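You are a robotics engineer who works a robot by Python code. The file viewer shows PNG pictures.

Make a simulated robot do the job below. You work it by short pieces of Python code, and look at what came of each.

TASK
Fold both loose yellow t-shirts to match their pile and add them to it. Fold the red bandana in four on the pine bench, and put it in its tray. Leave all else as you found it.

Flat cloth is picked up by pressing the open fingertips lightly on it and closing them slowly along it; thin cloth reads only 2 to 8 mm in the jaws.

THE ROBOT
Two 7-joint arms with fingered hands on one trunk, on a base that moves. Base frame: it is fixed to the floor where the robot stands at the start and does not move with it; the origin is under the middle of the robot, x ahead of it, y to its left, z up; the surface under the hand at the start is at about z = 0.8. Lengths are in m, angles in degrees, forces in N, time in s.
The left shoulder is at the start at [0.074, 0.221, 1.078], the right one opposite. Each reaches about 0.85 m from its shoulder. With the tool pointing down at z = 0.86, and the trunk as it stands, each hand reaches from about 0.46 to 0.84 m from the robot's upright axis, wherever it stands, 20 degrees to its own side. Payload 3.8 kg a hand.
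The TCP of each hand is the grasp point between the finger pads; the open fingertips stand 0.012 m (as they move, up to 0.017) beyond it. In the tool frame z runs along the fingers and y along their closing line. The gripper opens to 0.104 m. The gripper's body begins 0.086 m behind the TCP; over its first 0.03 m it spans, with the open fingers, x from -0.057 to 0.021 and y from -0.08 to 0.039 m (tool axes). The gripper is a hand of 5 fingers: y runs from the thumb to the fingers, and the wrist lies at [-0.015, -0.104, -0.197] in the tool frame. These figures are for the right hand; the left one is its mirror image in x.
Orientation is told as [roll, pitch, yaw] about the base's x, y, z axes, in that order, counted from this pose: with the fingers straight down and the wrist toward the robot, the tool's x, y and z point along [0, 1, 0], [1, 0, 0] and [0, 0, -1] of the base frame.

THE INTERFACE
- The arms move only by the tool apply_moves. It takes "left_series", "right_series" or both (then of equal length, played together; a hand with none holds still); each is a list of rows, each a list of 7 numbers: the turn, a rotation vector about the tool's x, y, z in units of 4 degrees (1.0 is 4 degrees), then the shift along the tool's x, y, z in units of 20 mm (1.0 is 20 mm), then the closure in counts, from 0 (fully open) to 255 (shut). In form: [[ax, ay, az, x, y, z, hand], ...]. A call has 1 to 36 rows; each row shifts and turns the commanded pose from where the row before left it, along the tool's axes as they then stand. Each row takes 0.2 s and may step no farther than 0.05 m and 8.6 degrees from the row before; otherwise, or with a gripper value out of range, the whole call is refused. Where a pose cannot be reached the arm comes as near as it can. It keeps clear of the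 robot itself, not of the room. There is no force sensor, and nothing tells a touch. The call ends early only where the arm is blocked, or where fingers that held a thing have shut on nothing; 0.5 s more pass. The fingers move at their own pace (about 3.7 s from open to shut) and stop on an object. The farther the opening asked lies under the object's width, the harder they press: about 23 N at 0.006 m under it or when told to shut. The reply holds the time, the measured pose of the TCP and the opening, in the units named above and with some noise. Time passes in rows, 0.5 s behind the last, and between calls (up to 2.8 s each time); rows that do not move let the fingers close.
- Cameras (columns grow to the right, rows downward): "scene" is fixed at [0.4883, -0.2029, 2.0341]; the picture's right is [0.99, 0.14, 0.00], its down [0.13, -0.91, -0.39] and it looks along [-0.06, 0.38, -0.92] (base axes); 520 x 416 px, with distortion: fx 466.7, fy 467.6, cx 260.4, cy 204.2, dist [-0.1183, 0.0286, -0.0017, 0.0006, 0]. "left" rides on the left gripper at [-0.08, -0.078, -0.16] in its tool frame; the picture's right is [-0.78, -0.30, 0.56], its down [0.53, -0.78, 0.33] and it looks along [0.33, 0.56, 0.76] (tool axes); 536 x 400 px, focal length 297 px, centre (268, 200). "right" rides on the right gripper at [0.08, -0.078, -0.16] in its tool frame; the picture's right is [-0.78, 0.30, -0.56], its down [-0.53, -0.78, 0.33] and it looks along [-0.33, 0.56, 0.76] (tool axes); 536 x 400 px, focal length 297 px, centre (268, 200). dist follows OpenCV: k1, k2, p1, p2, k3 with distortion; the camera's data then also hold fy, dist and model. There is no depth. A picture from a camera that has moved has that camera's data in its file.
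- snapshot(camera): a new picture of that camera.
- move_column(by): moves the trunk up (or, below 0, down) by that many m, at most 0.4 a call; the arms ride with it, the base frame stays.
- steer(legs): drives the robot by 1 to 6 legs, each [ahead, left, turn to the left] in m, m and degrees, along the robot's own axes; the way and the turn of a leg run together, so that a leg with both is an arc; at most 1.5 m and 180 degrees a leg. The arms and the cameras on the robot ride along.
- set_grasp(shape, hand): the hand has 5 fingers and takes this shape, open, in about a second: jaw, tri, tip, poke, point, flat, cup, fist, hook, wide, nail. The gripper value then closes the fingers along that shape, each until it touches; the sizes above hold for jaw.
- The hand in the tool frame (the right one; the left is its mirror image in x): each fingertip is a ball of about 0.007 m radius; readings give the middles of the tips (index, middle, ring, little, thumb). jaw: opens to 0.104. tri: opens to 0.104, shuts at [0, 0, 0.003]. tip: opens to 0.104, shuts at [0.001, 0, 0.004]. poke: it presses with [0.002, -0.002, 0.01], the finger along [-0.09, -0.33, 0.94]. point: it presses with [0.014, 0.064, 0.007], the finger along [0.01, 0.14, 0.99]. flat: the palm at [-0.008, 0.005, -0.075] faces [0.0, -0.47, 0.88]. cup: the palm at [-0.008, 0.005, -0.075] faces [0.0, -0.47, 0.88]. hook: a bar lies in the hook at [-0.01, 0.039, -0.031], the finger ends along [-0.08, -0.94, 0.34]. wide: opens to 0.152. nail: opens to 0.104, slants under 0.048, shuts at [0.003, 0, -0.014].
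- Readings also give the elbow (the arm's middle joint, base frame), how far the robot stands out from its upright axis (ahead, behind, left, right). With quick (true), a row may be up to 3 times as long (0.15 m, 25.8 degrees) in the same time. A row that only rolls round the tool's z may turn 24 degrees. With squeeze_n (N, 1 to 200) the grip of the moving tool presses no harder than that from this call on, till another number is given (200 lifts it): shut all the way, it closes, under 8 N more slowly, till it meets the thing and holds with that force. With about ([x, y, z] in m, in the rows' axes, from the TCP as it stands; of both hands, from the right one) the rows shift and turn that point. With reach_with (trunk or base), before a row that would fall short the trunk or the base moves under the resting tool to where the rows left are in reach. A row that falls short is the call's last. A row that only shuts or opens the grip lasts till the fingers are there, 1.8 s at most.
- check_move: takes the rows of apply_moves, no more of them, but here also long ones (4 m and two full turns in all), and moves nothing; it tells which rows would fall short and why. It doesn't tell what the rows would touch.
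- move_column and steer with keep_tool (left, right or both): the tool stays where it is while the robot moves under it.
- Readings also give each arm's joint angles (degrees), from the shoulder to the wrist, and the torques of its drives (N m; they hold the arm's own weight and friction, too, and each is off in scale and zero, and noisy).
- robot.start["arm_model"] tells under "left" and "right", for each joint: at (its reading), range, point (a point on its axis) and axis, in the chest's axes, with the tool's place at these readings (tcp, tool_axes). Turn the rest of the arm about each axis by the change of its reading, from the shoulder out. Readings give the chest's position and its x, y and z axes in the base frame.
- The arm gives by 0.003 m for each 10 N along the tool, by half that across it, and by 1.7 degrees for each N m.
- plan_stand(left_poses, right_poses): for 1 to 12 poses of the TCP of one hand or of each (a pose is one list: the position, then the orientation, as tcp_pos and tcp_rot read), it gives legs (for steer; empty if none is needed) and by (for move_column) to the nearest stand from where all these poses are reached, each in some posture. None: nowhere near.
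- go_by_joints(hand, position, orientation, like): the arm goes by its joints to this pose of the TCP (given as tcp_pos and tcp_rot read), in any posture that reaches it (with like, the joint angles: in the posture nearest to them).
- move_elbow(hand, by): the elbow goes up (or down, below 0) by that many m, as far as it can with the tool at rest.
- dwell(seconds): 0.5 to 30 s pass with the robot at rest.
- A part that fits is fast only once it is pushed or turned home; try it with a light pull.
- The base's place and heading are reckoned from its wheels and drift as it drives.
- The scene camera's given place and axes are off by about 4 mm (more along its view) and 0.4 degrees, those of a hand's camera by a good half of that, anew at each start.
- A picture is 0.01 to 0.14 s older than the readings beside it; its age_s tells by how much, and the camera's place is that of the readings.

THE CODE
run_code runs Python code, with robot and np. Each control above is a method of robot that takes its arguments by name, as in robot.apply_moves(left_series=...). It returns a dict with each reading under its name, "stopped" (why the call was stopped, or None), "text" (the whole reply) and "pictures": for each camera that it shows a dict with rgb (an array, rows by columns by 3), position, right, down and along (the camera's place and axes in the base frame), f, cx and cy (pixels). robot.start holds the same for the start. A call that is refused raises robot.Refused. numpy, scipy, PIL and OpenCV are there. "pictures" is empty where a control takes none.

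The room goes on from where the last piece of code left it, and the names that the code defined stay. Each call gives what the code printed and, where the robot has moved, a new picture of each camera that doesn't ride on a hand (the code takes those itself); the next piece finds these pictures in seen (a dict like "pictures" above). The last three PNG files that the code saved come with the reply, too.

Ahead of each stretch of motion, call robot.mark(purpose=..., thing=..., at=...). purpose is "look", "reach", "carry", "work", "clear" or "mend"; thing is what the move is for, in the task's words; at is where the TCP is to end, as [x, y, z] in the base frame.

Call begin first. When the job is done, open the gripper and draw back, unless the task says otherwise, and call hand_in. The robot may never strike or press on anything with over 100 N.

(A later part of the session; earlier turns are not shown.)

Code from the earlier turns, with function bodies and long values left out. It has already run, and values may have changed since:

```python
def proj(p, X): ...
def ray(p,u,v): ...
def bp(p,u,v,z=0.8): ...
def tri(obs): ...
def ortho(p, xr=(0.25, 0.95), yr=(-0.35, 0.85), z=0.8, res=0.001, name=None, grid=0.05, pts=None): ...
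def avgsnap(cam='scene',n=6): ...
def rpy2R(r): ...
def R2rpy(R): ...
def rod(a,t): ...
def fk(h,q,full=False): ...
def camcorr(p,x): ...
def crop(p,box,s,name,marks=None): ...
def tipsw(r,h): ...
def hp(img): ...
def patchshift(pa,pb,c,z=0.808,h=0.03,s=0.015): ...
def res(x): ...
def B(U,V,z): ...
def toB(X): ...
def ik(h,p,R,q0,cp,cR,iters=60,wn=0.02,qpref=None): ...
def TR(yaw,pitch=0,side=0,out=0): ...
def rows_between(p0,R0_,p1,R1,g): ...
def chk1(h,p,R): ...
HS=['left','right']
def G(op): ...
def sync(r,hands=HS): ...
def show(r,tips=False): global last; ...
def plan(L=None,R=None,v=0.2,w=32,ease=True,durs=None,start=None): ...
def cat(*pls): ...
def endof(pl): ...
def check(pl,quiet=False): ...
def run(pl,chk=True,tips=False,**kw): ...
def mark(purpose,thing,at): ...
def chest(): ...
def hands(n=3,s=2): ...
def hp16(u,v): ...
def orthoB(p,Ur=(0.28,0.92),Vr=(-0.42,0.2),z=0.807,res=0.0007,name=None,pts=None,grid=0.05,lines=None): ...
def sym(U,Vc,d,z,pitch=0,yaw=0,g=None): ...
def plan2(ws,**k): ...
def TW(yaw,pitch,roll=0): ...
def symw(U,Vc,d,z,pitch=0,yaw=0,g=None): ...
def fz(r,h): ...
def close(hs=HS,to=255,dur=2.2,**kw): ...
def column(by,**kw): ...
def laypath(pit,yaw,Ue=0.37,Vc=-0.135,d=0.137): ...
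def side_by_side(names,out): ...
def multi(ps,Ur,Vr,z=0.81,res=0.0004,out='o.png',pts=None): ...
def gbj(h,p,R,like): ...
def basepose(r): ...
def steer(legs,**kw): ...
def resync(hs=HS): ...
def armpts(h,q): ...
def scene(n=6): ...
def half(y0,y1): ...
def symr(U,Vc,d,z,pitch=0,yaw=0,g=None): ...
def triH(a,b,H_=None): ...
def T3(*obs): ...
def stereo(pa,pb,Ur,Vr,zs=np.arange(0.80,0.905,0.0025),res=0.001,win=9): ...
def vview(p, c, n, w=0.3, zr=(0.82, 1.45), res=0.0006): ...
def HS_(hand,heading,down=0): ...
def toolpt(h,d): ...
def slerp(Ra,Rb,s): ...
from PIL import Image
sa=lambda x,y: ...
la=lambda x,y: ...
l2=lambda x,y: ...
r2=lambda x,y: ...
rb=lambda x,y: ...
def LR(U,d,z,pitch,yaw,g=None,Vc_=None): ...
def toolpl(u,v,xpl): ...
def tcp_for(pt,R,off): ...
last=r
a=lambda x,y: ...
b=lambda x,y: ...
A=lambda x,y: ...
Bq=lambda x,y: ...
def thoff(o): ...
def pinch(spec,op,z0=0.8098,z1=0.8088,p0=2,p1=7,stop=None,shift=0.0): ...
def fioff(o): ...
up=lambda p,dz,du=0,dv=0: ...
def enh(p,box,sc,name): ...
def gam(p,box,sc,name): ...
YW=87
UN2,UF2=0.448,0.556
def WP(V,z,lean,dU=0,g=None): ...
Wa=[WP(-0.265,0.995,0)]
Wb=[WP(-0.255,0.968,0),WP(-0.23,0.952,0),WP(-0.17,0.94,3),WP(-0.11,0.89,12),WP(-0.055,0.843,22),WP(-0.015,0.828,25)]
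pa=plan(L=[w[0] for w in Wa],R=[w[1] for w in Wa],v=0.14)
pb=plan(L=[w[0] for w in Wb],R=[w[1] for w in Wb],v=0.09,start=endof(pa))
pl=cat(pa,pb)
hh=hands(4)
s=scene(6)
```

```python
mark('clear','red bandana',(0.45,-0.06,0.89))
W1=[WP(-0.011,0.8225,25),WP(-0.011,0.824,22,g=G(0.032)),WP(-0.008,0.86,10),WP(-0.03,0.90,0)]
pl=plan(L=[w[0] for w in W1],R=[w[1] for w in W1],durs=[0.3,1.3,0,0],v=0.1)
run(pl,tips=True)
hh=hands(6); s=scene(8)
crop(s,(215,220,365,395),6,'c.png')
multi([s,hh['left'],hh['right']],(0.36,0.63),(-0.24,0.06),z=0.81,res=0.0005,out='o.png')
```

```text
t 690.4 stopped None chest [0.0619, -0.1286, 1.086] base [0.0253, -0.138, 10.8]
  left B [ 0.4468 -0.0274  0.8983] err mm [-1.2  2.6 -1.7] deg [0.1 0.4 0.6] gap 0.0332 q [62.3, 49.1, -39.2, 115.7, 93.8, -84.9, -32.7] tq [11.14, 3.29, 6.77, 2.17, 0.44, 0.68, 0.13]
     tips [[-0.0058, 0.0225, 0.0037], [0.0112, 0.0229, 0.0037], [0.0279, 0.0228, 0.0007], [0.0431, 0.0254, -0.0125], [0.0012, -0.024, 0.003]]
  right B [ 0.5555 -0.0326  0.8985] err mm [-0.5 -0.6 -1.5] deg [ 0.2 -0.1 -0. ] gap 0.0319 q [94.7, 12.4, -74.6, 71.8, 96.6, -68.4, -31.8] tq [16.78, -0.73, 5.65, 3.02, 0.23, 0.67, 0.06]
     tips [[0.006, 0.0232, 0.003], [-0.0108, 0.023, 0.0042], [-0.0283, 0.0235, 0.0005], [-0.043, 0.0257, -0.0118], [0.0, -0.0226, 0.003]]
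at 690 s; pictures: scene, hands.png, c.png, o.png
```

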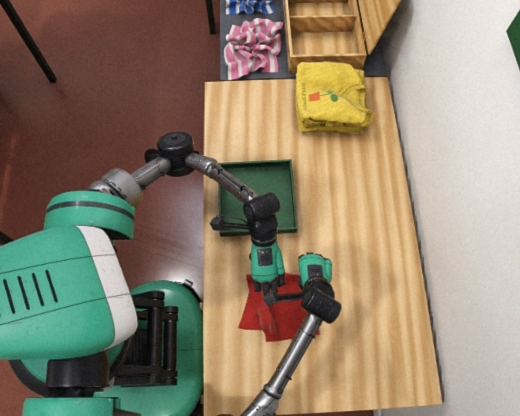

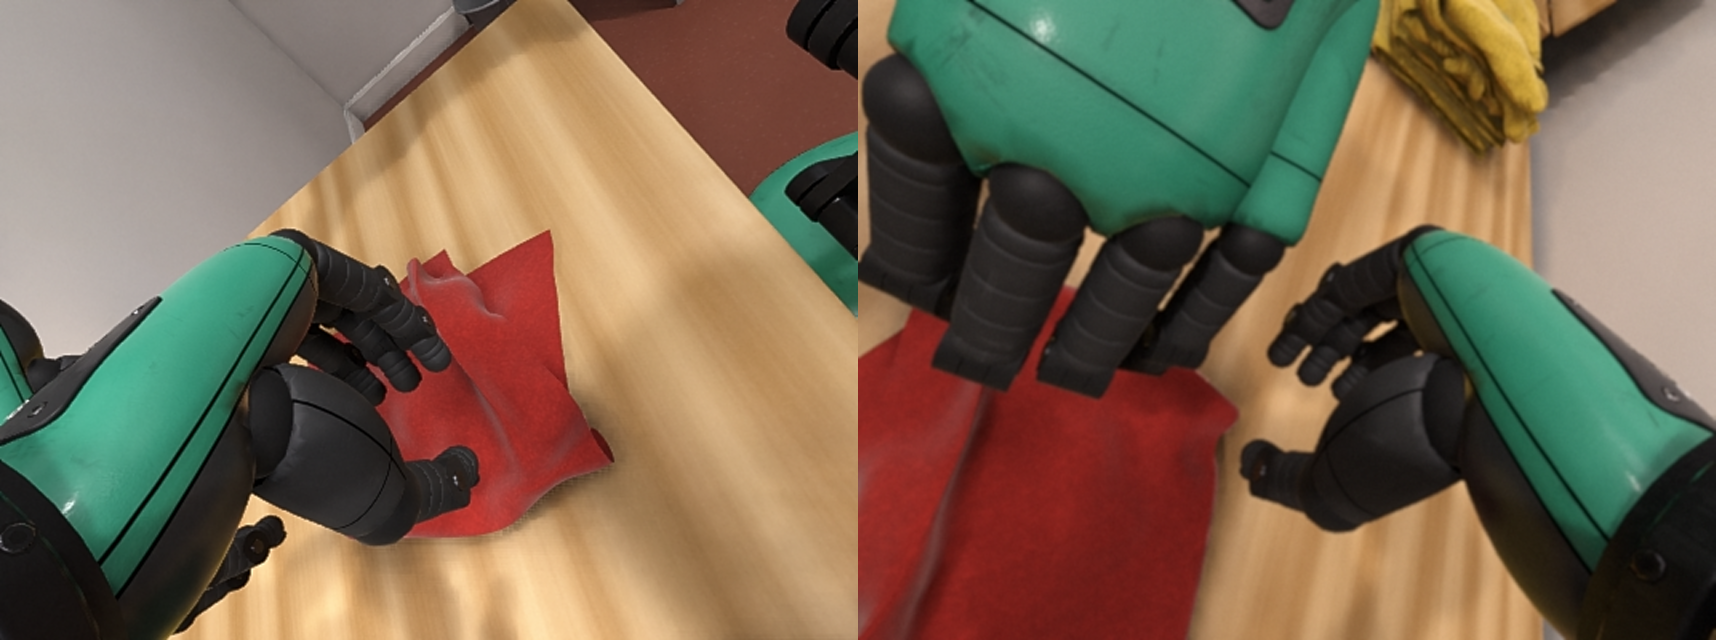

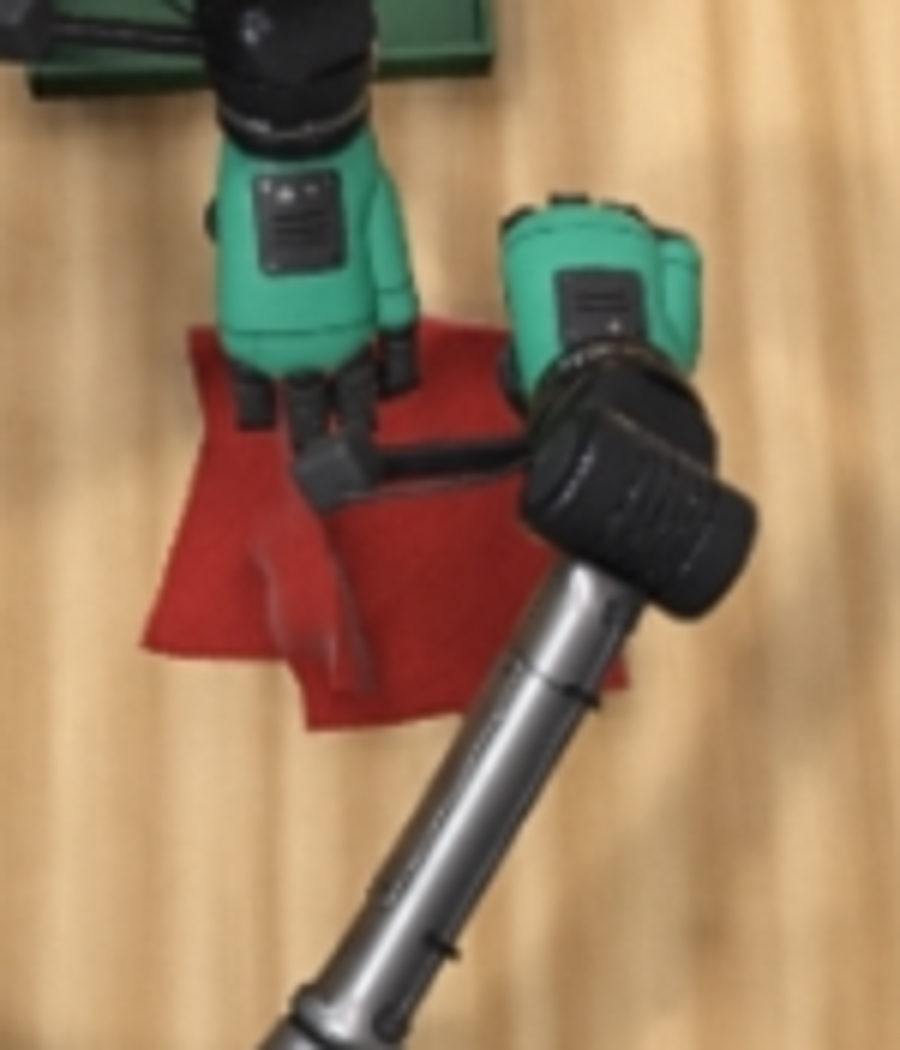

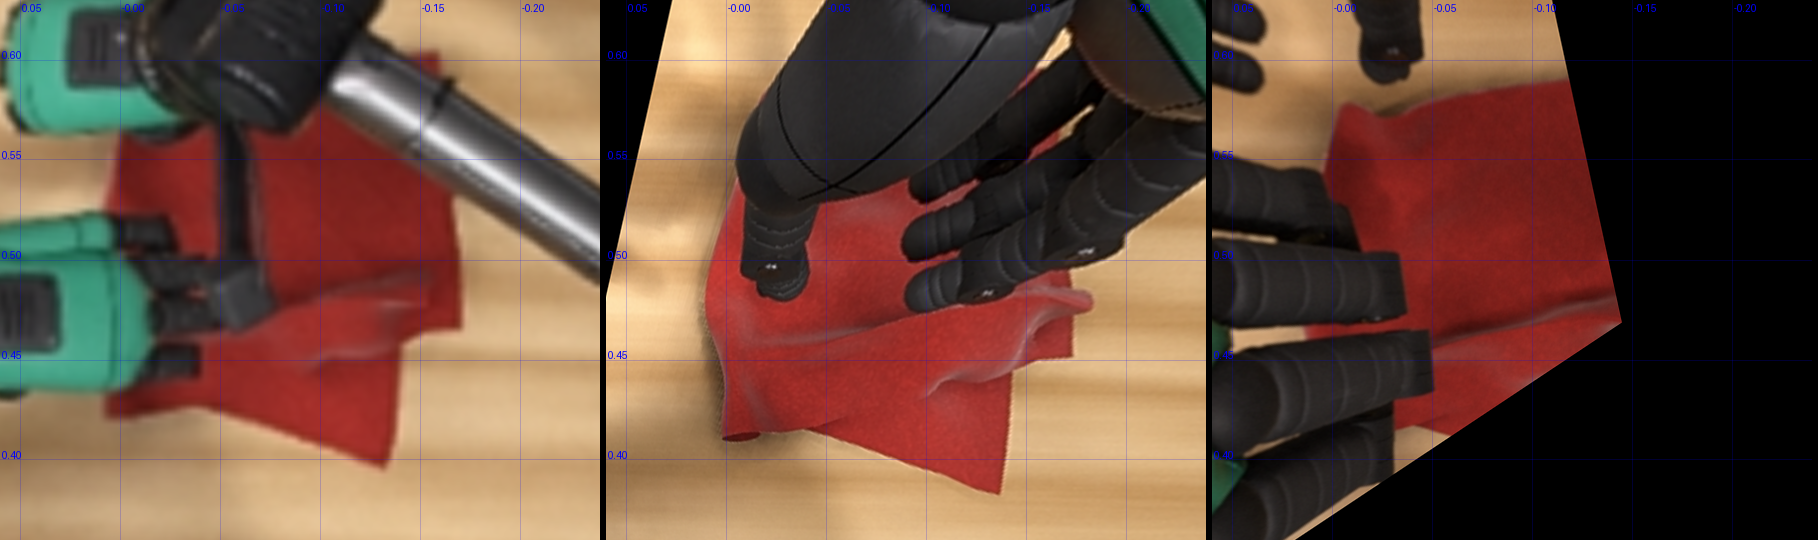

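```python
OP=0.045; RS=TW(30,15)
a=tcp_for((0.459,-0.165,0.8075),RS,thoff(OP)); b=tcp_for((0.408,-0.150,0.8075),RS,thoff(OP)); print(a,b)
mark('mend','red bandana',a)
pl=plan(L=[((0.45,0.02,0.90),TW(-YW,5),None),((0.45,0.04,0.90),TW(-YW,8),None)],R=[((0.53,-0.13,0.90),TW(62,5),G(OP)),(up(a,0.045),RS,None)],v=0.15,w=36)
p2=plan(L=[(None,None,None),(None,None,None)],R=[(a,None,None),(b,None,None)],start=endof(pl))
check(cat(pl,p2))
run(pl,tips=True)
print(armpts('right',last['right_joint angles']))
hh=hands(6); s=scene(6)
multi([s,hh['left'],hh['right']],(0.36,0.63),(-0.24,0.06),z=0.806,res=0.0005,out='o.png')
```

```text
(np.float64(0.4846778319636149), np.float64(-0.15017489680360097), np.float64(0.8185505773995966)) (np.float64(0.43367783196361487), np.float64(-0.13517489680360095), np.float64(0.8185505773995966))
check 16 rows: every row is in reach
t 692.9 stopped None chest [0.0618, -0.1287, 1.0861] base [0.0253, -0.138, 10.8]
  left B [0.4494 0.0425 0.8979] err mm [-0.6  2.5 -2.1] deg [-0.1  0.1  0.5] gap 0.0332 q [51.5, 62.0, -29.1, 112.9, 108.4, -79.5, -48.6] tq [10.64, 5.24, 6.77, 2.05, 0.61, 0.48, 0.2]
     tips [[-0.0058, 0.0225, 0.0037], [0.0112, 0.0229, 0.0037], [0.0279, 0.0228, 0.0007], [0.0431, 0.0254, -0.0125], [0.0012, -0.024, 0.003]]
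  right B [ 0.4844 -0.1503  0.8622] err mm [-0.3 -0.1 -1.4] deg [-0.2  0.3  0.1] gap 0.0444 q [80.1, 48.4, -77.8, 131.0, 32.8, -63.8, 58.6] tq [11.63, -0.32, 5.0, 3.14, -0.74, 0.48, -0.04]
     tips [[0.0056, 0.0292, 0.0043], [-0.0115, 0.0309, 0.0036], [-0.0273, 0.0299, 0.0007], [-0.0434, 0.032, -0.0119], [-0.0005, -0.0295, 0.0033]]
[[ 0.076 -0.359  1.077]
 [ 0.277 -0.558  1.   ]
 [ 0.36  -0.241  1.026]]
at 693 s; pictures: scene, hands.png, o.png
```

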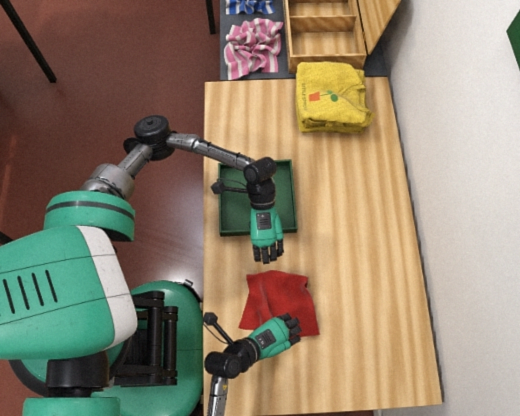

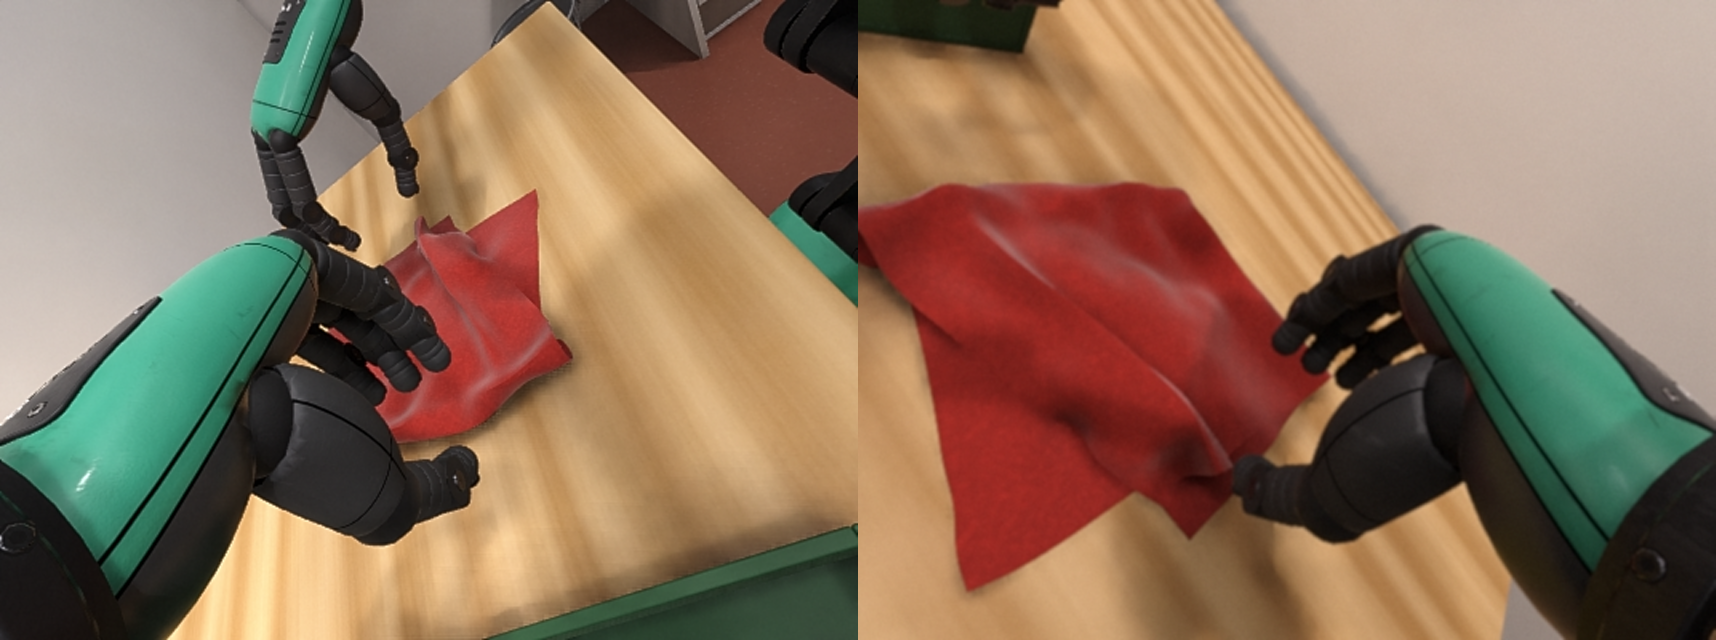

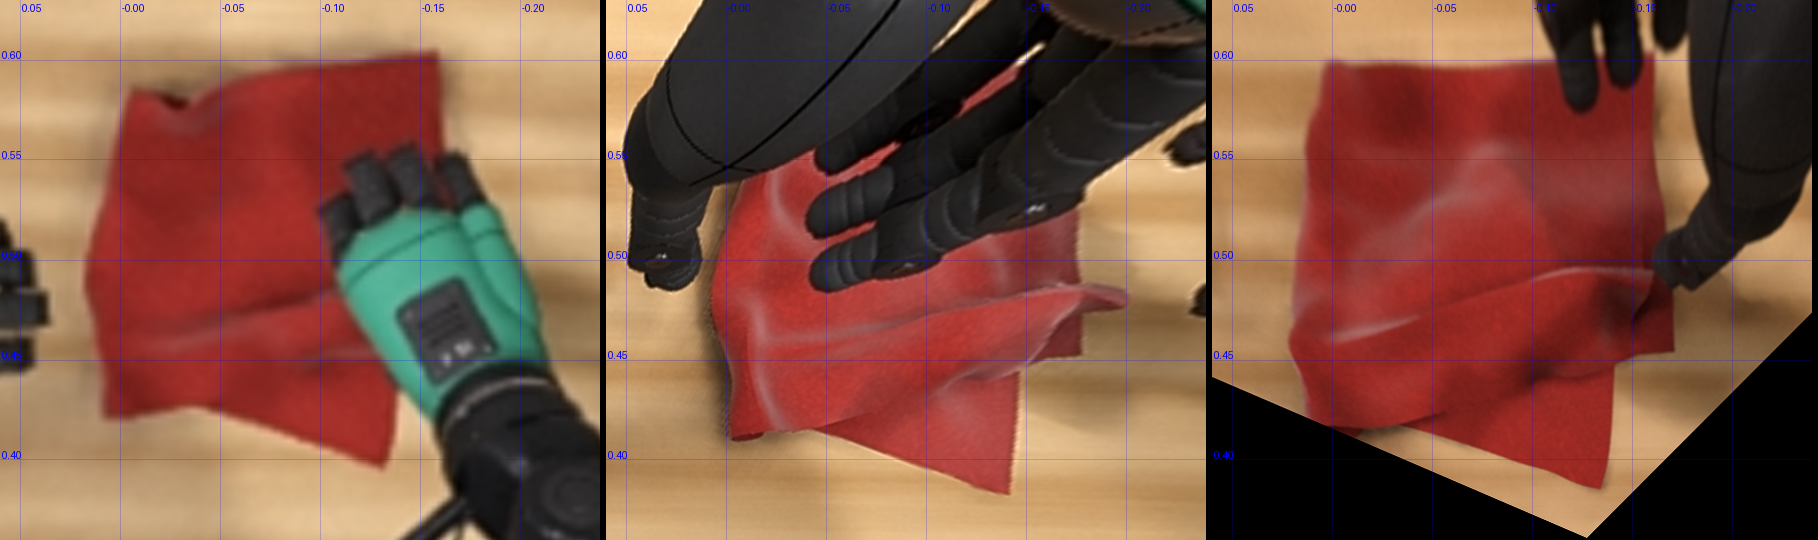

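```python
a=tcp_for((0.461,-0.164,0.8082),RS,thoff(OP)); b=tcp_for((0.408,-0.149,0.8082),RS,thoff(OP))
mark('mend','red bandana',b)
p1=plan(R=[(up(a,0.012,-0.003,-0.003),None,None),(a,None,None)],v=0.06)
run(p1)
p2=plan(R=[(b,None,None)],v=0.05)
p3=plan(R=[(up(b,0.05,0.003,-0.01),TW(30,10),None)],v=0.1,start=endof(p2))
run(cat(p2,p3),tips=True)
hh=hands(6); s=scene(6)
multi([s,hh['left'],hh['right']],(0.34,0.61),(-0.24,0.06),z=0.806,res=0.0005,out='o.png')
```

```text
t 694.8 stopped None chest [0.0614, -0.1289, 1.0858] base [0.0252, -0.138, 10.8]
  left B [0.449  0.0424 0.8981] err mm [-1.   2.4 -1.9] deg [-0.1  0.1  0.5] gap 0.0332 q [51.5, 62.0, -29.1, 113.0, 108.4, -79.6, -48.5] tq [9.98, 5.54, 6.9, 1.99, 0.62, 0.54, 0.18]
  right B [ 0.4861 -0.1494  0.8201] err mm [-0.6 -0.2  0.8] deg [ 0.   0.3 -0. ] gap 0.0444 q [76.2, 47.8, -81.5, 128.3, 26.0, -59.9, 60.3] tq [10.17, 0.98, 3.38, 2.62, -0.44, 0.31, -0.05]
t 698.1 stopped None chest [0.0622, -0.1285, 1.0853] base [0.0253, -0.138, 10.8]
  left B [0.4492 0.0425 0.8978] err mm [-0.8  2.5 -2.2] deg [-0.1  0.1  0.5] gap 0.0332 q [51.5, 62.1, -29.0, 113.1, 108.4, -79.6, -48.5] tq [10.55, 6.25, 6.86, 1.99, 0.61, 0.52, 0.17]
     tips [[-0.0058, 0.0225, 0.0037], [0.0112, 0.0229, 0.0037], [0.0279, 0.0228, 0.0007], [0.0431, 0.0254, -0.0125], [0.0012, -0.024, 0.003]]
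  right B [ 0.4368 -0.1446  0.8684] err mm [ 0.1 -0.4 -0.9] deg [ 0.1  0.  -0.1] gap 0.0438 q [82.1, 46.5, -77.6, 136.9, 37.8, -73.4, 61.1] tq [11.1, -0.46, 4.63, 2.61, -0.79, 0.4, -0.03]
     tips [[0.0056, 0.0292, 0.0043], [-0.0115, 0.0309, 0.0036], [-0.0273, 0.0299, 0.0007], [-0.0434, 0.032, -0.0119], [0.0004, -0.0311, 0.004]]
at 698 s; pictures: scene, hands.png, o.png
```

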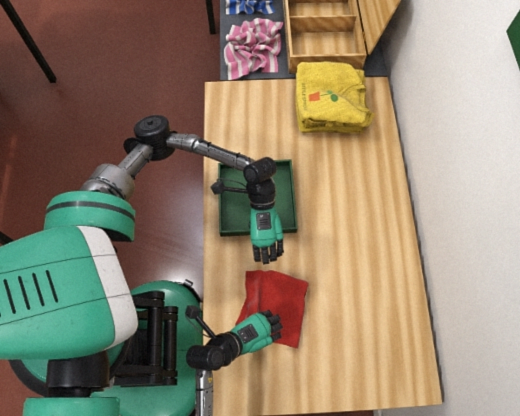

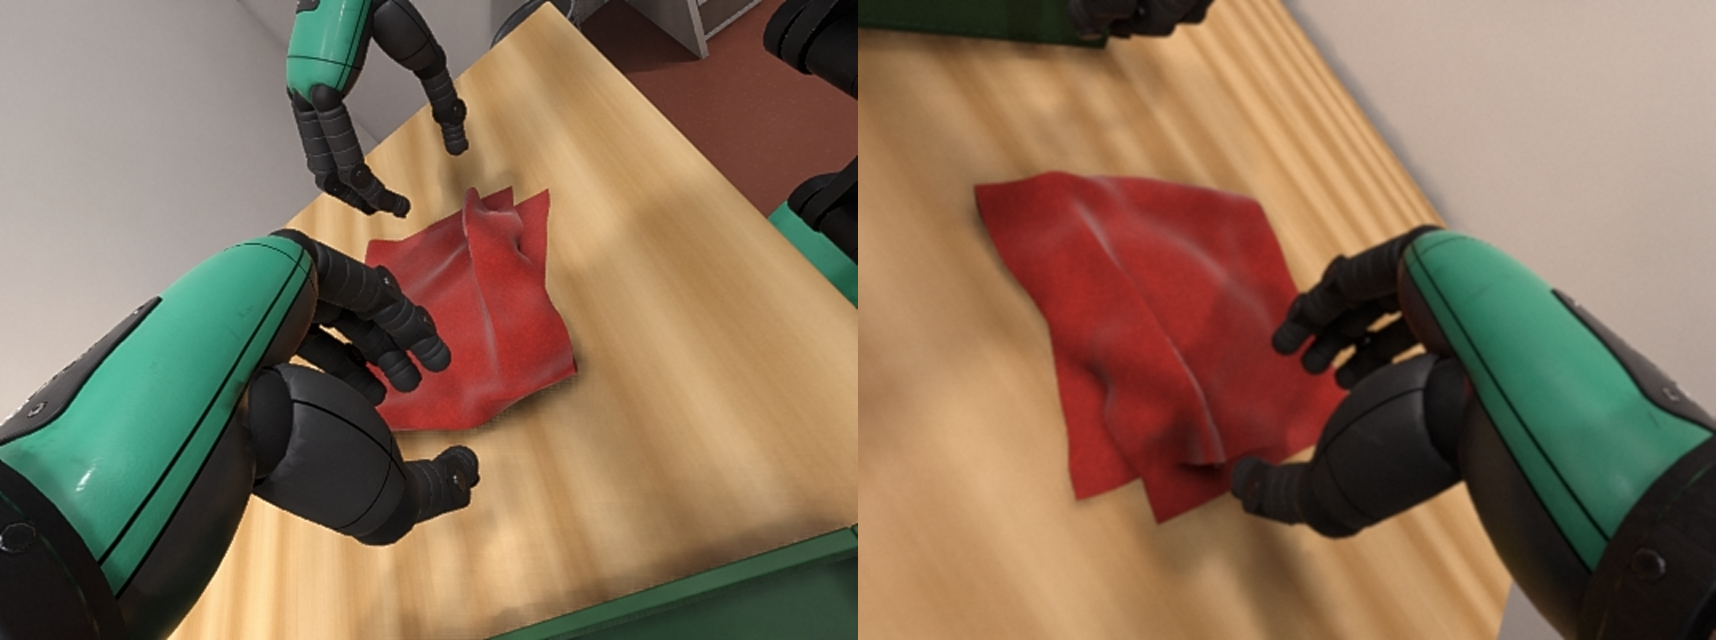

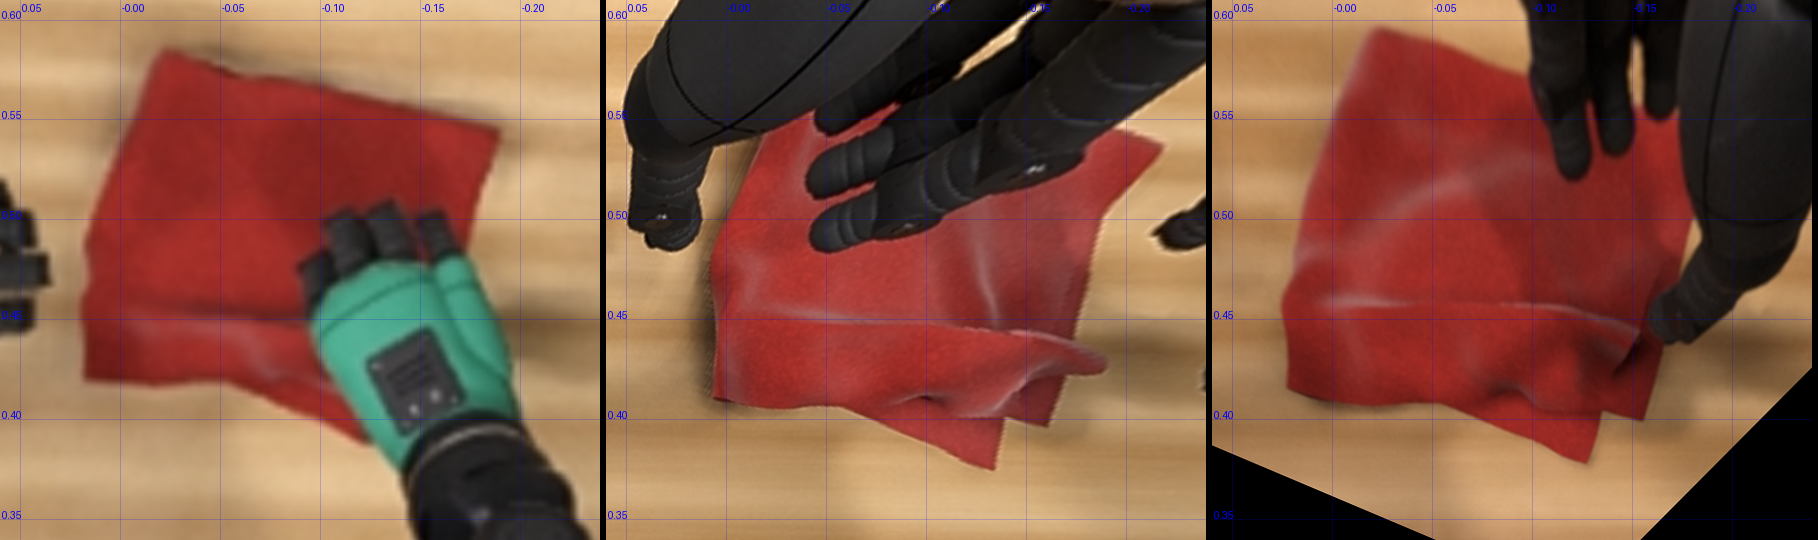

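```python
hh=hands(14); s=scene(14)
def gam2(p,box,sc,name):
    im=np.array(Image.fromarray(p['rgb']).crop(box)).astype(float); im=255*(np.clip((im-15)/185,0,1))**0.9
    Image.fromarray(im.astype(np.uint8)).resize((im.shape[1]*sc,im.shape[0]*sc),Image.BICUBIC).save(name)
gam2(hh['right'],(60,95,310,340),5,'a.png'); gam2(hh['left'],(210,100,380,285),6,'b.png'); gam2(s,(230,260,320,355),11,'c.png')
```

```text
at 698 s; pictures: a.png, b.png, c.png
```

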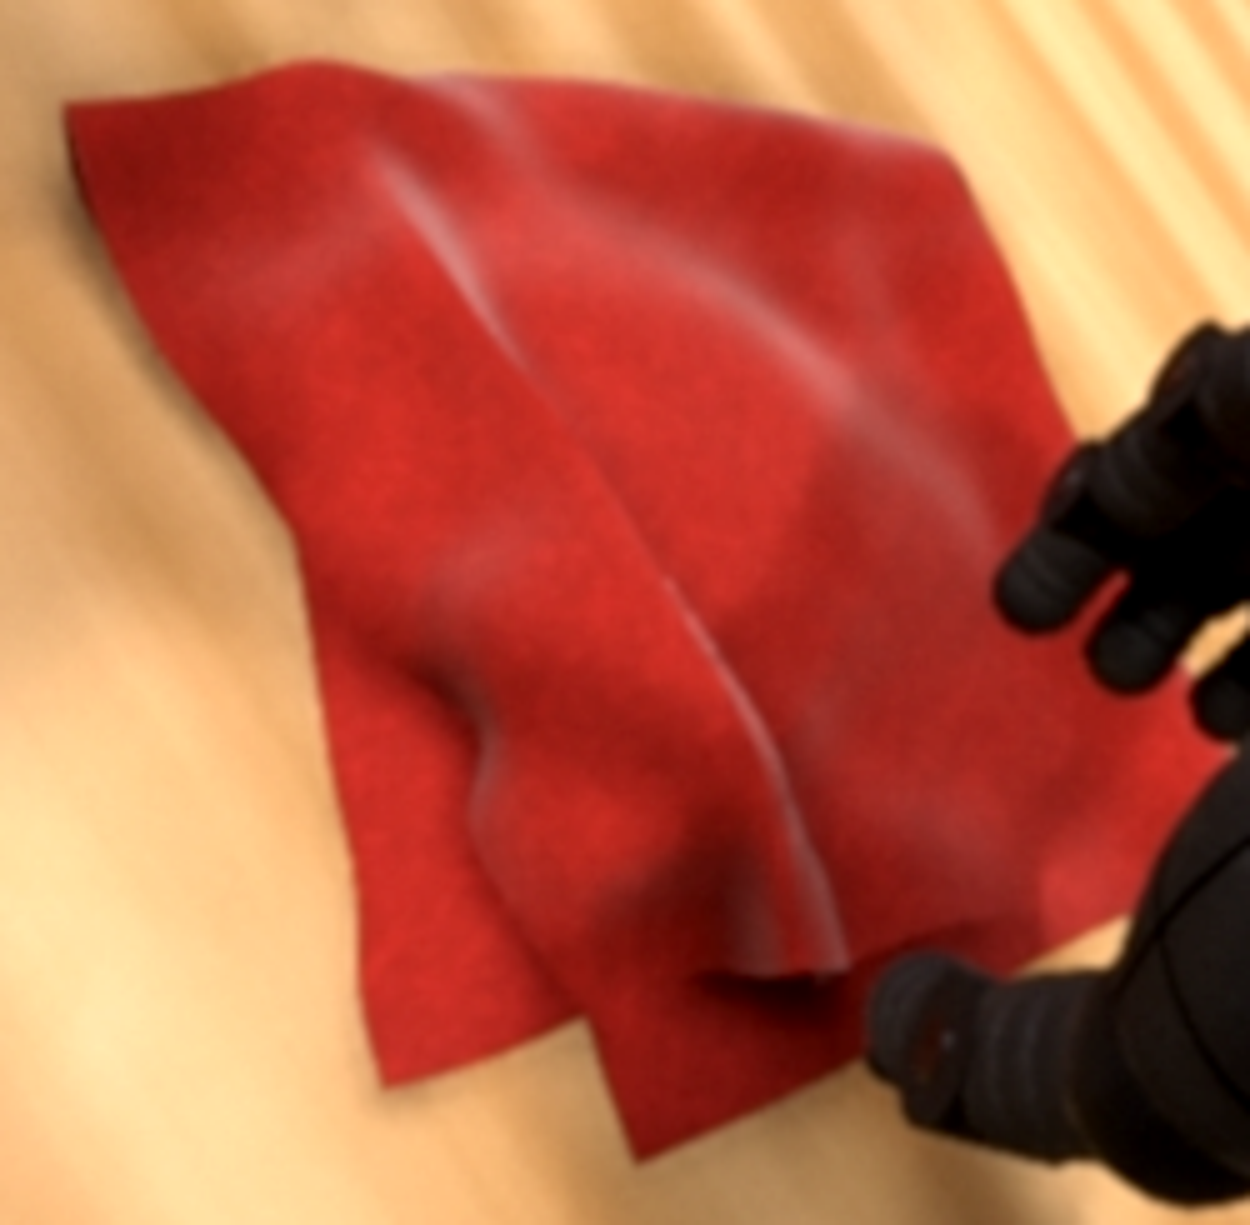

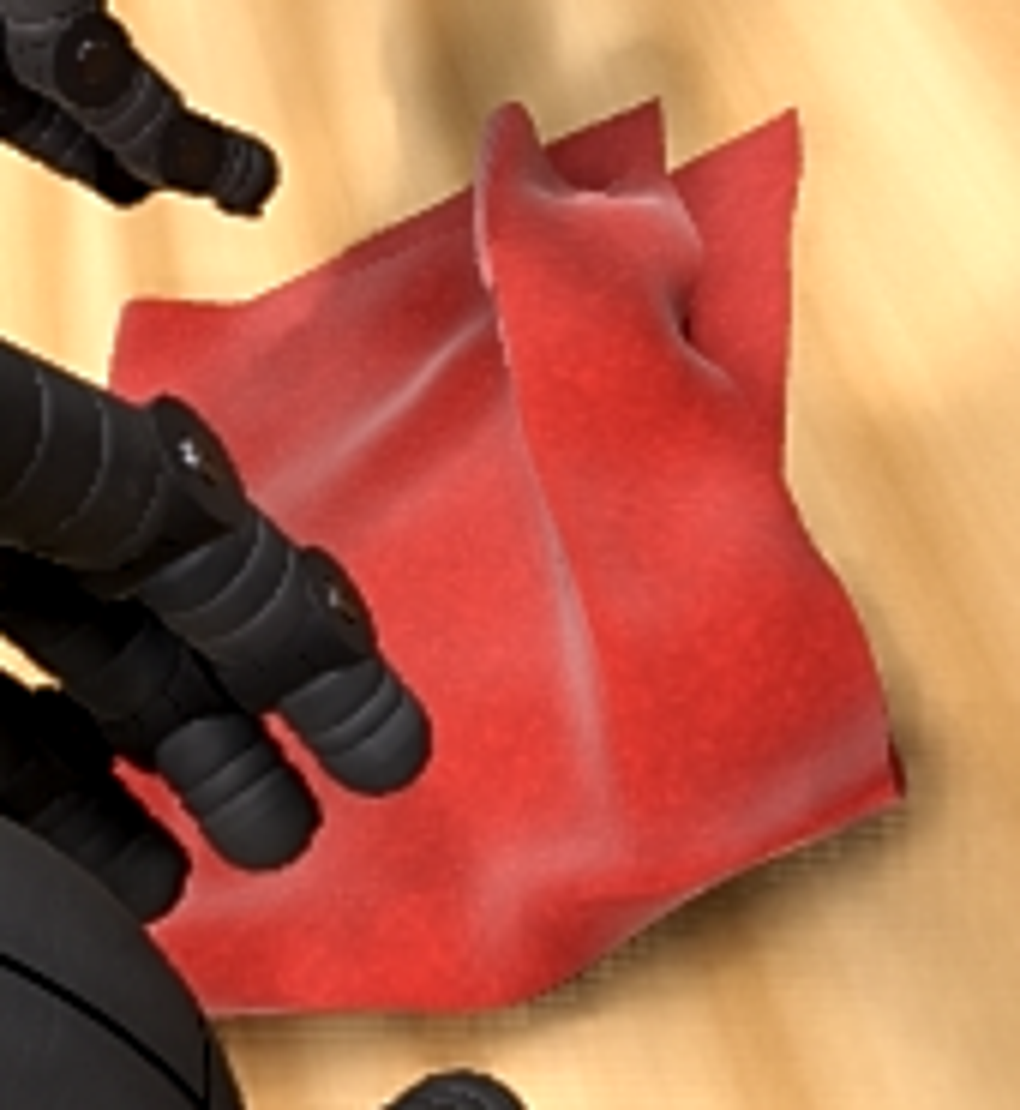

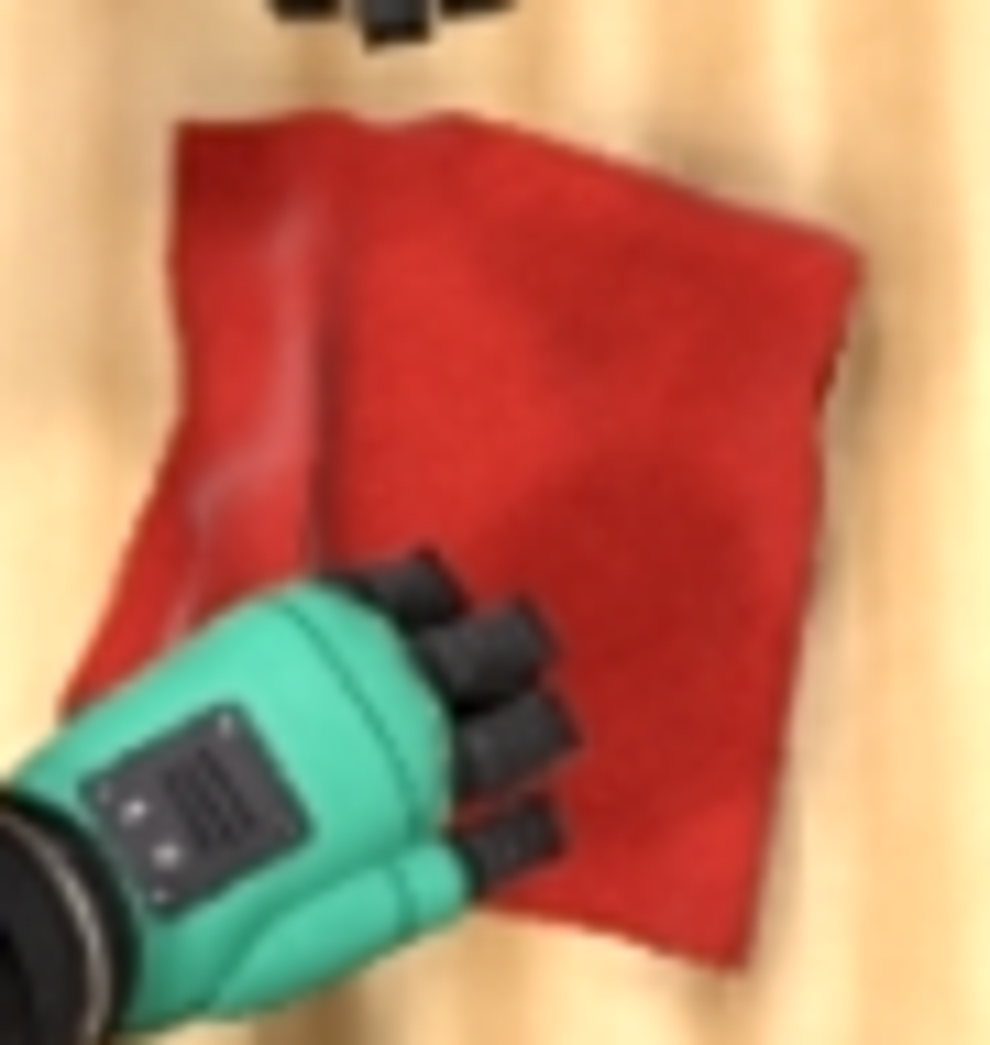

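```python
ps=scene(8)
Image.fromarray(ps['rgb']).resize((1040,832),Image.BICUBIC).save('s.png')
orthoB(ps,(0.28,0.68),(-0.30,0.40),z=0.81,res=0.0006,name='o.png')
hp=hands(4)
print(last['text'] if 'text' in last else last)
```

```text
t: 698.1
left_tcp_pos: [0.4334, 0.1256, 0.8978]
left_tcp_rot: [0.2, -8.1, -76.7]
left_finger_gap: 0.0332
left_shape: jaw
left_fingertips: [[-0.0058, 0.0225, 0.0037], [0.0112, 0.0229, 0.0037], [0.0279, 0.0228, 0.0007], [0.0431, 0.0254, -0.0125], [0.0012, -0.024, 0.003]]
left_joint angles: [51.5, 62.1, -29.0, 113.1, 108.4, -79.6, -48.5]
left_joint torques: [10.55, 6.25, 6.86, 1.99, 0.61, 0.52, 0.17]
left_elbow: [0.123, 0.3638, 0.976]
right_tcp_pos: [0.4561, -0.0605, 0.8684]
right_tcp_rot: [0.0, -9.9, 40.9]
right_finger_gap: 0.0438
right_shape: jaw
right_fingertips: [[0.0056, 0.0292, 0.0043], [-0.0115, 0.0309, 0.0036], [-0.0273, 0.0299, 0.0007], [-0.0434, 0.032, -0.0119], [0.0004, -0.0311, 0.004]]
right_joint angles: [82.1, 46.5, -77.6, 136.9, 37.8, -73.4, 61.1]
right_joint torques: [11.1, -0.46, 4.63, 2.61, -0.79, 0.4, -0.03]
right_elbow: [0.3841, -0.4879, 1.0042]
right joints allow a turn about the tool's z of: [100.0, -230.0]
trunk travel left (down, up): [-0.163, 0.293]
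robot x, y, heading: [0.0253, -0.138, 10.8]
stands out: [0.51, 0.36, 0.55, 0.47]
chest position: [0.0622, -0.1285, 1.0853]
chest axes: [[0.9572, 0.1828, -0.2245], [-0.1876, 0.9822, -0.0001], [0.2205, 0.0422, 0.9745]]
at 698 s; pictures: s.png, o.png, hands.png
```

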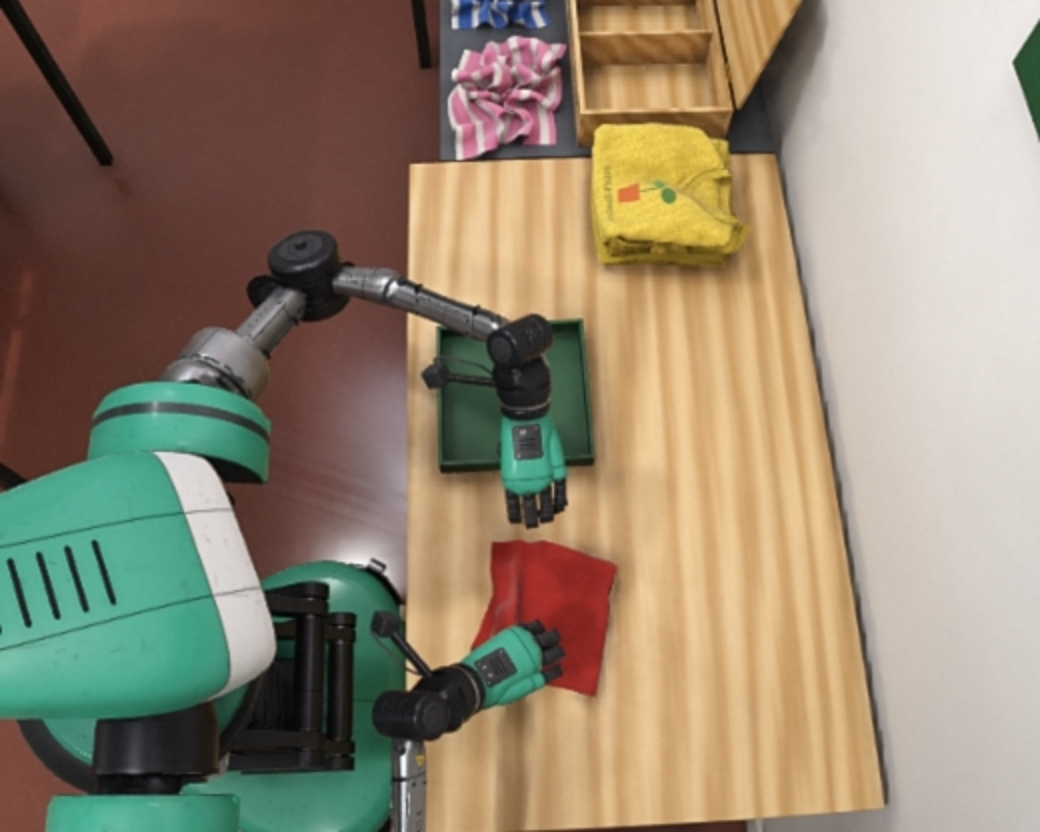

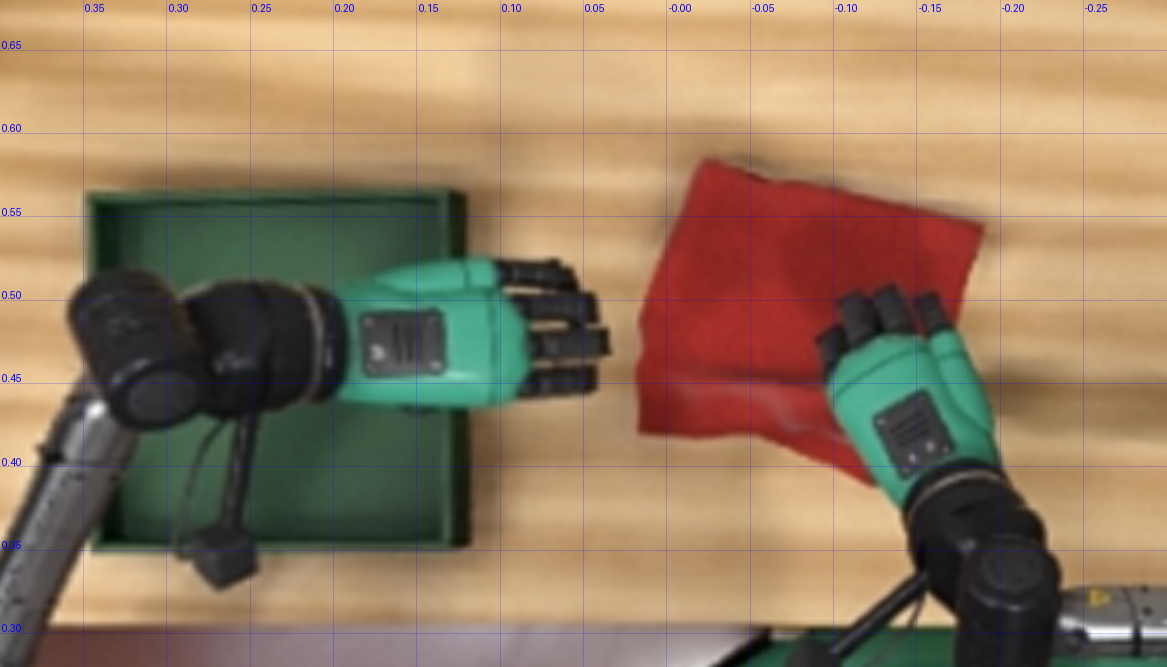

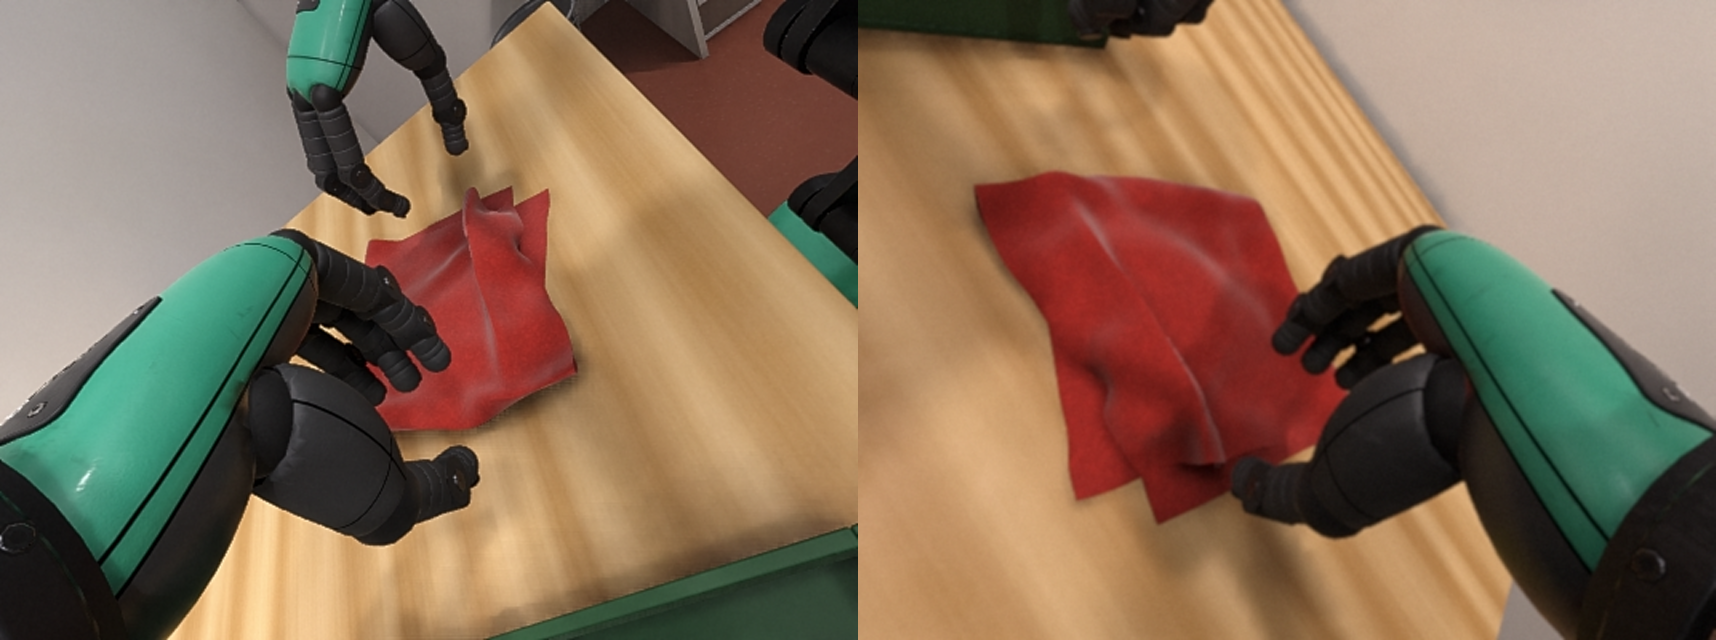

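```python
hp=hands(8)
gam2(hp['left'],(200,90,400,290),5,'a.png')
gam2(hp['right'],(50,80,330,350),4,'b.png')
multi([hp['left'],hp['right']],(0.34,0.62),(-0.23,0.05),z=0.808,res=0.0004)
```

```text
at 698 s; pictures: a.png, b.png, o.png
```

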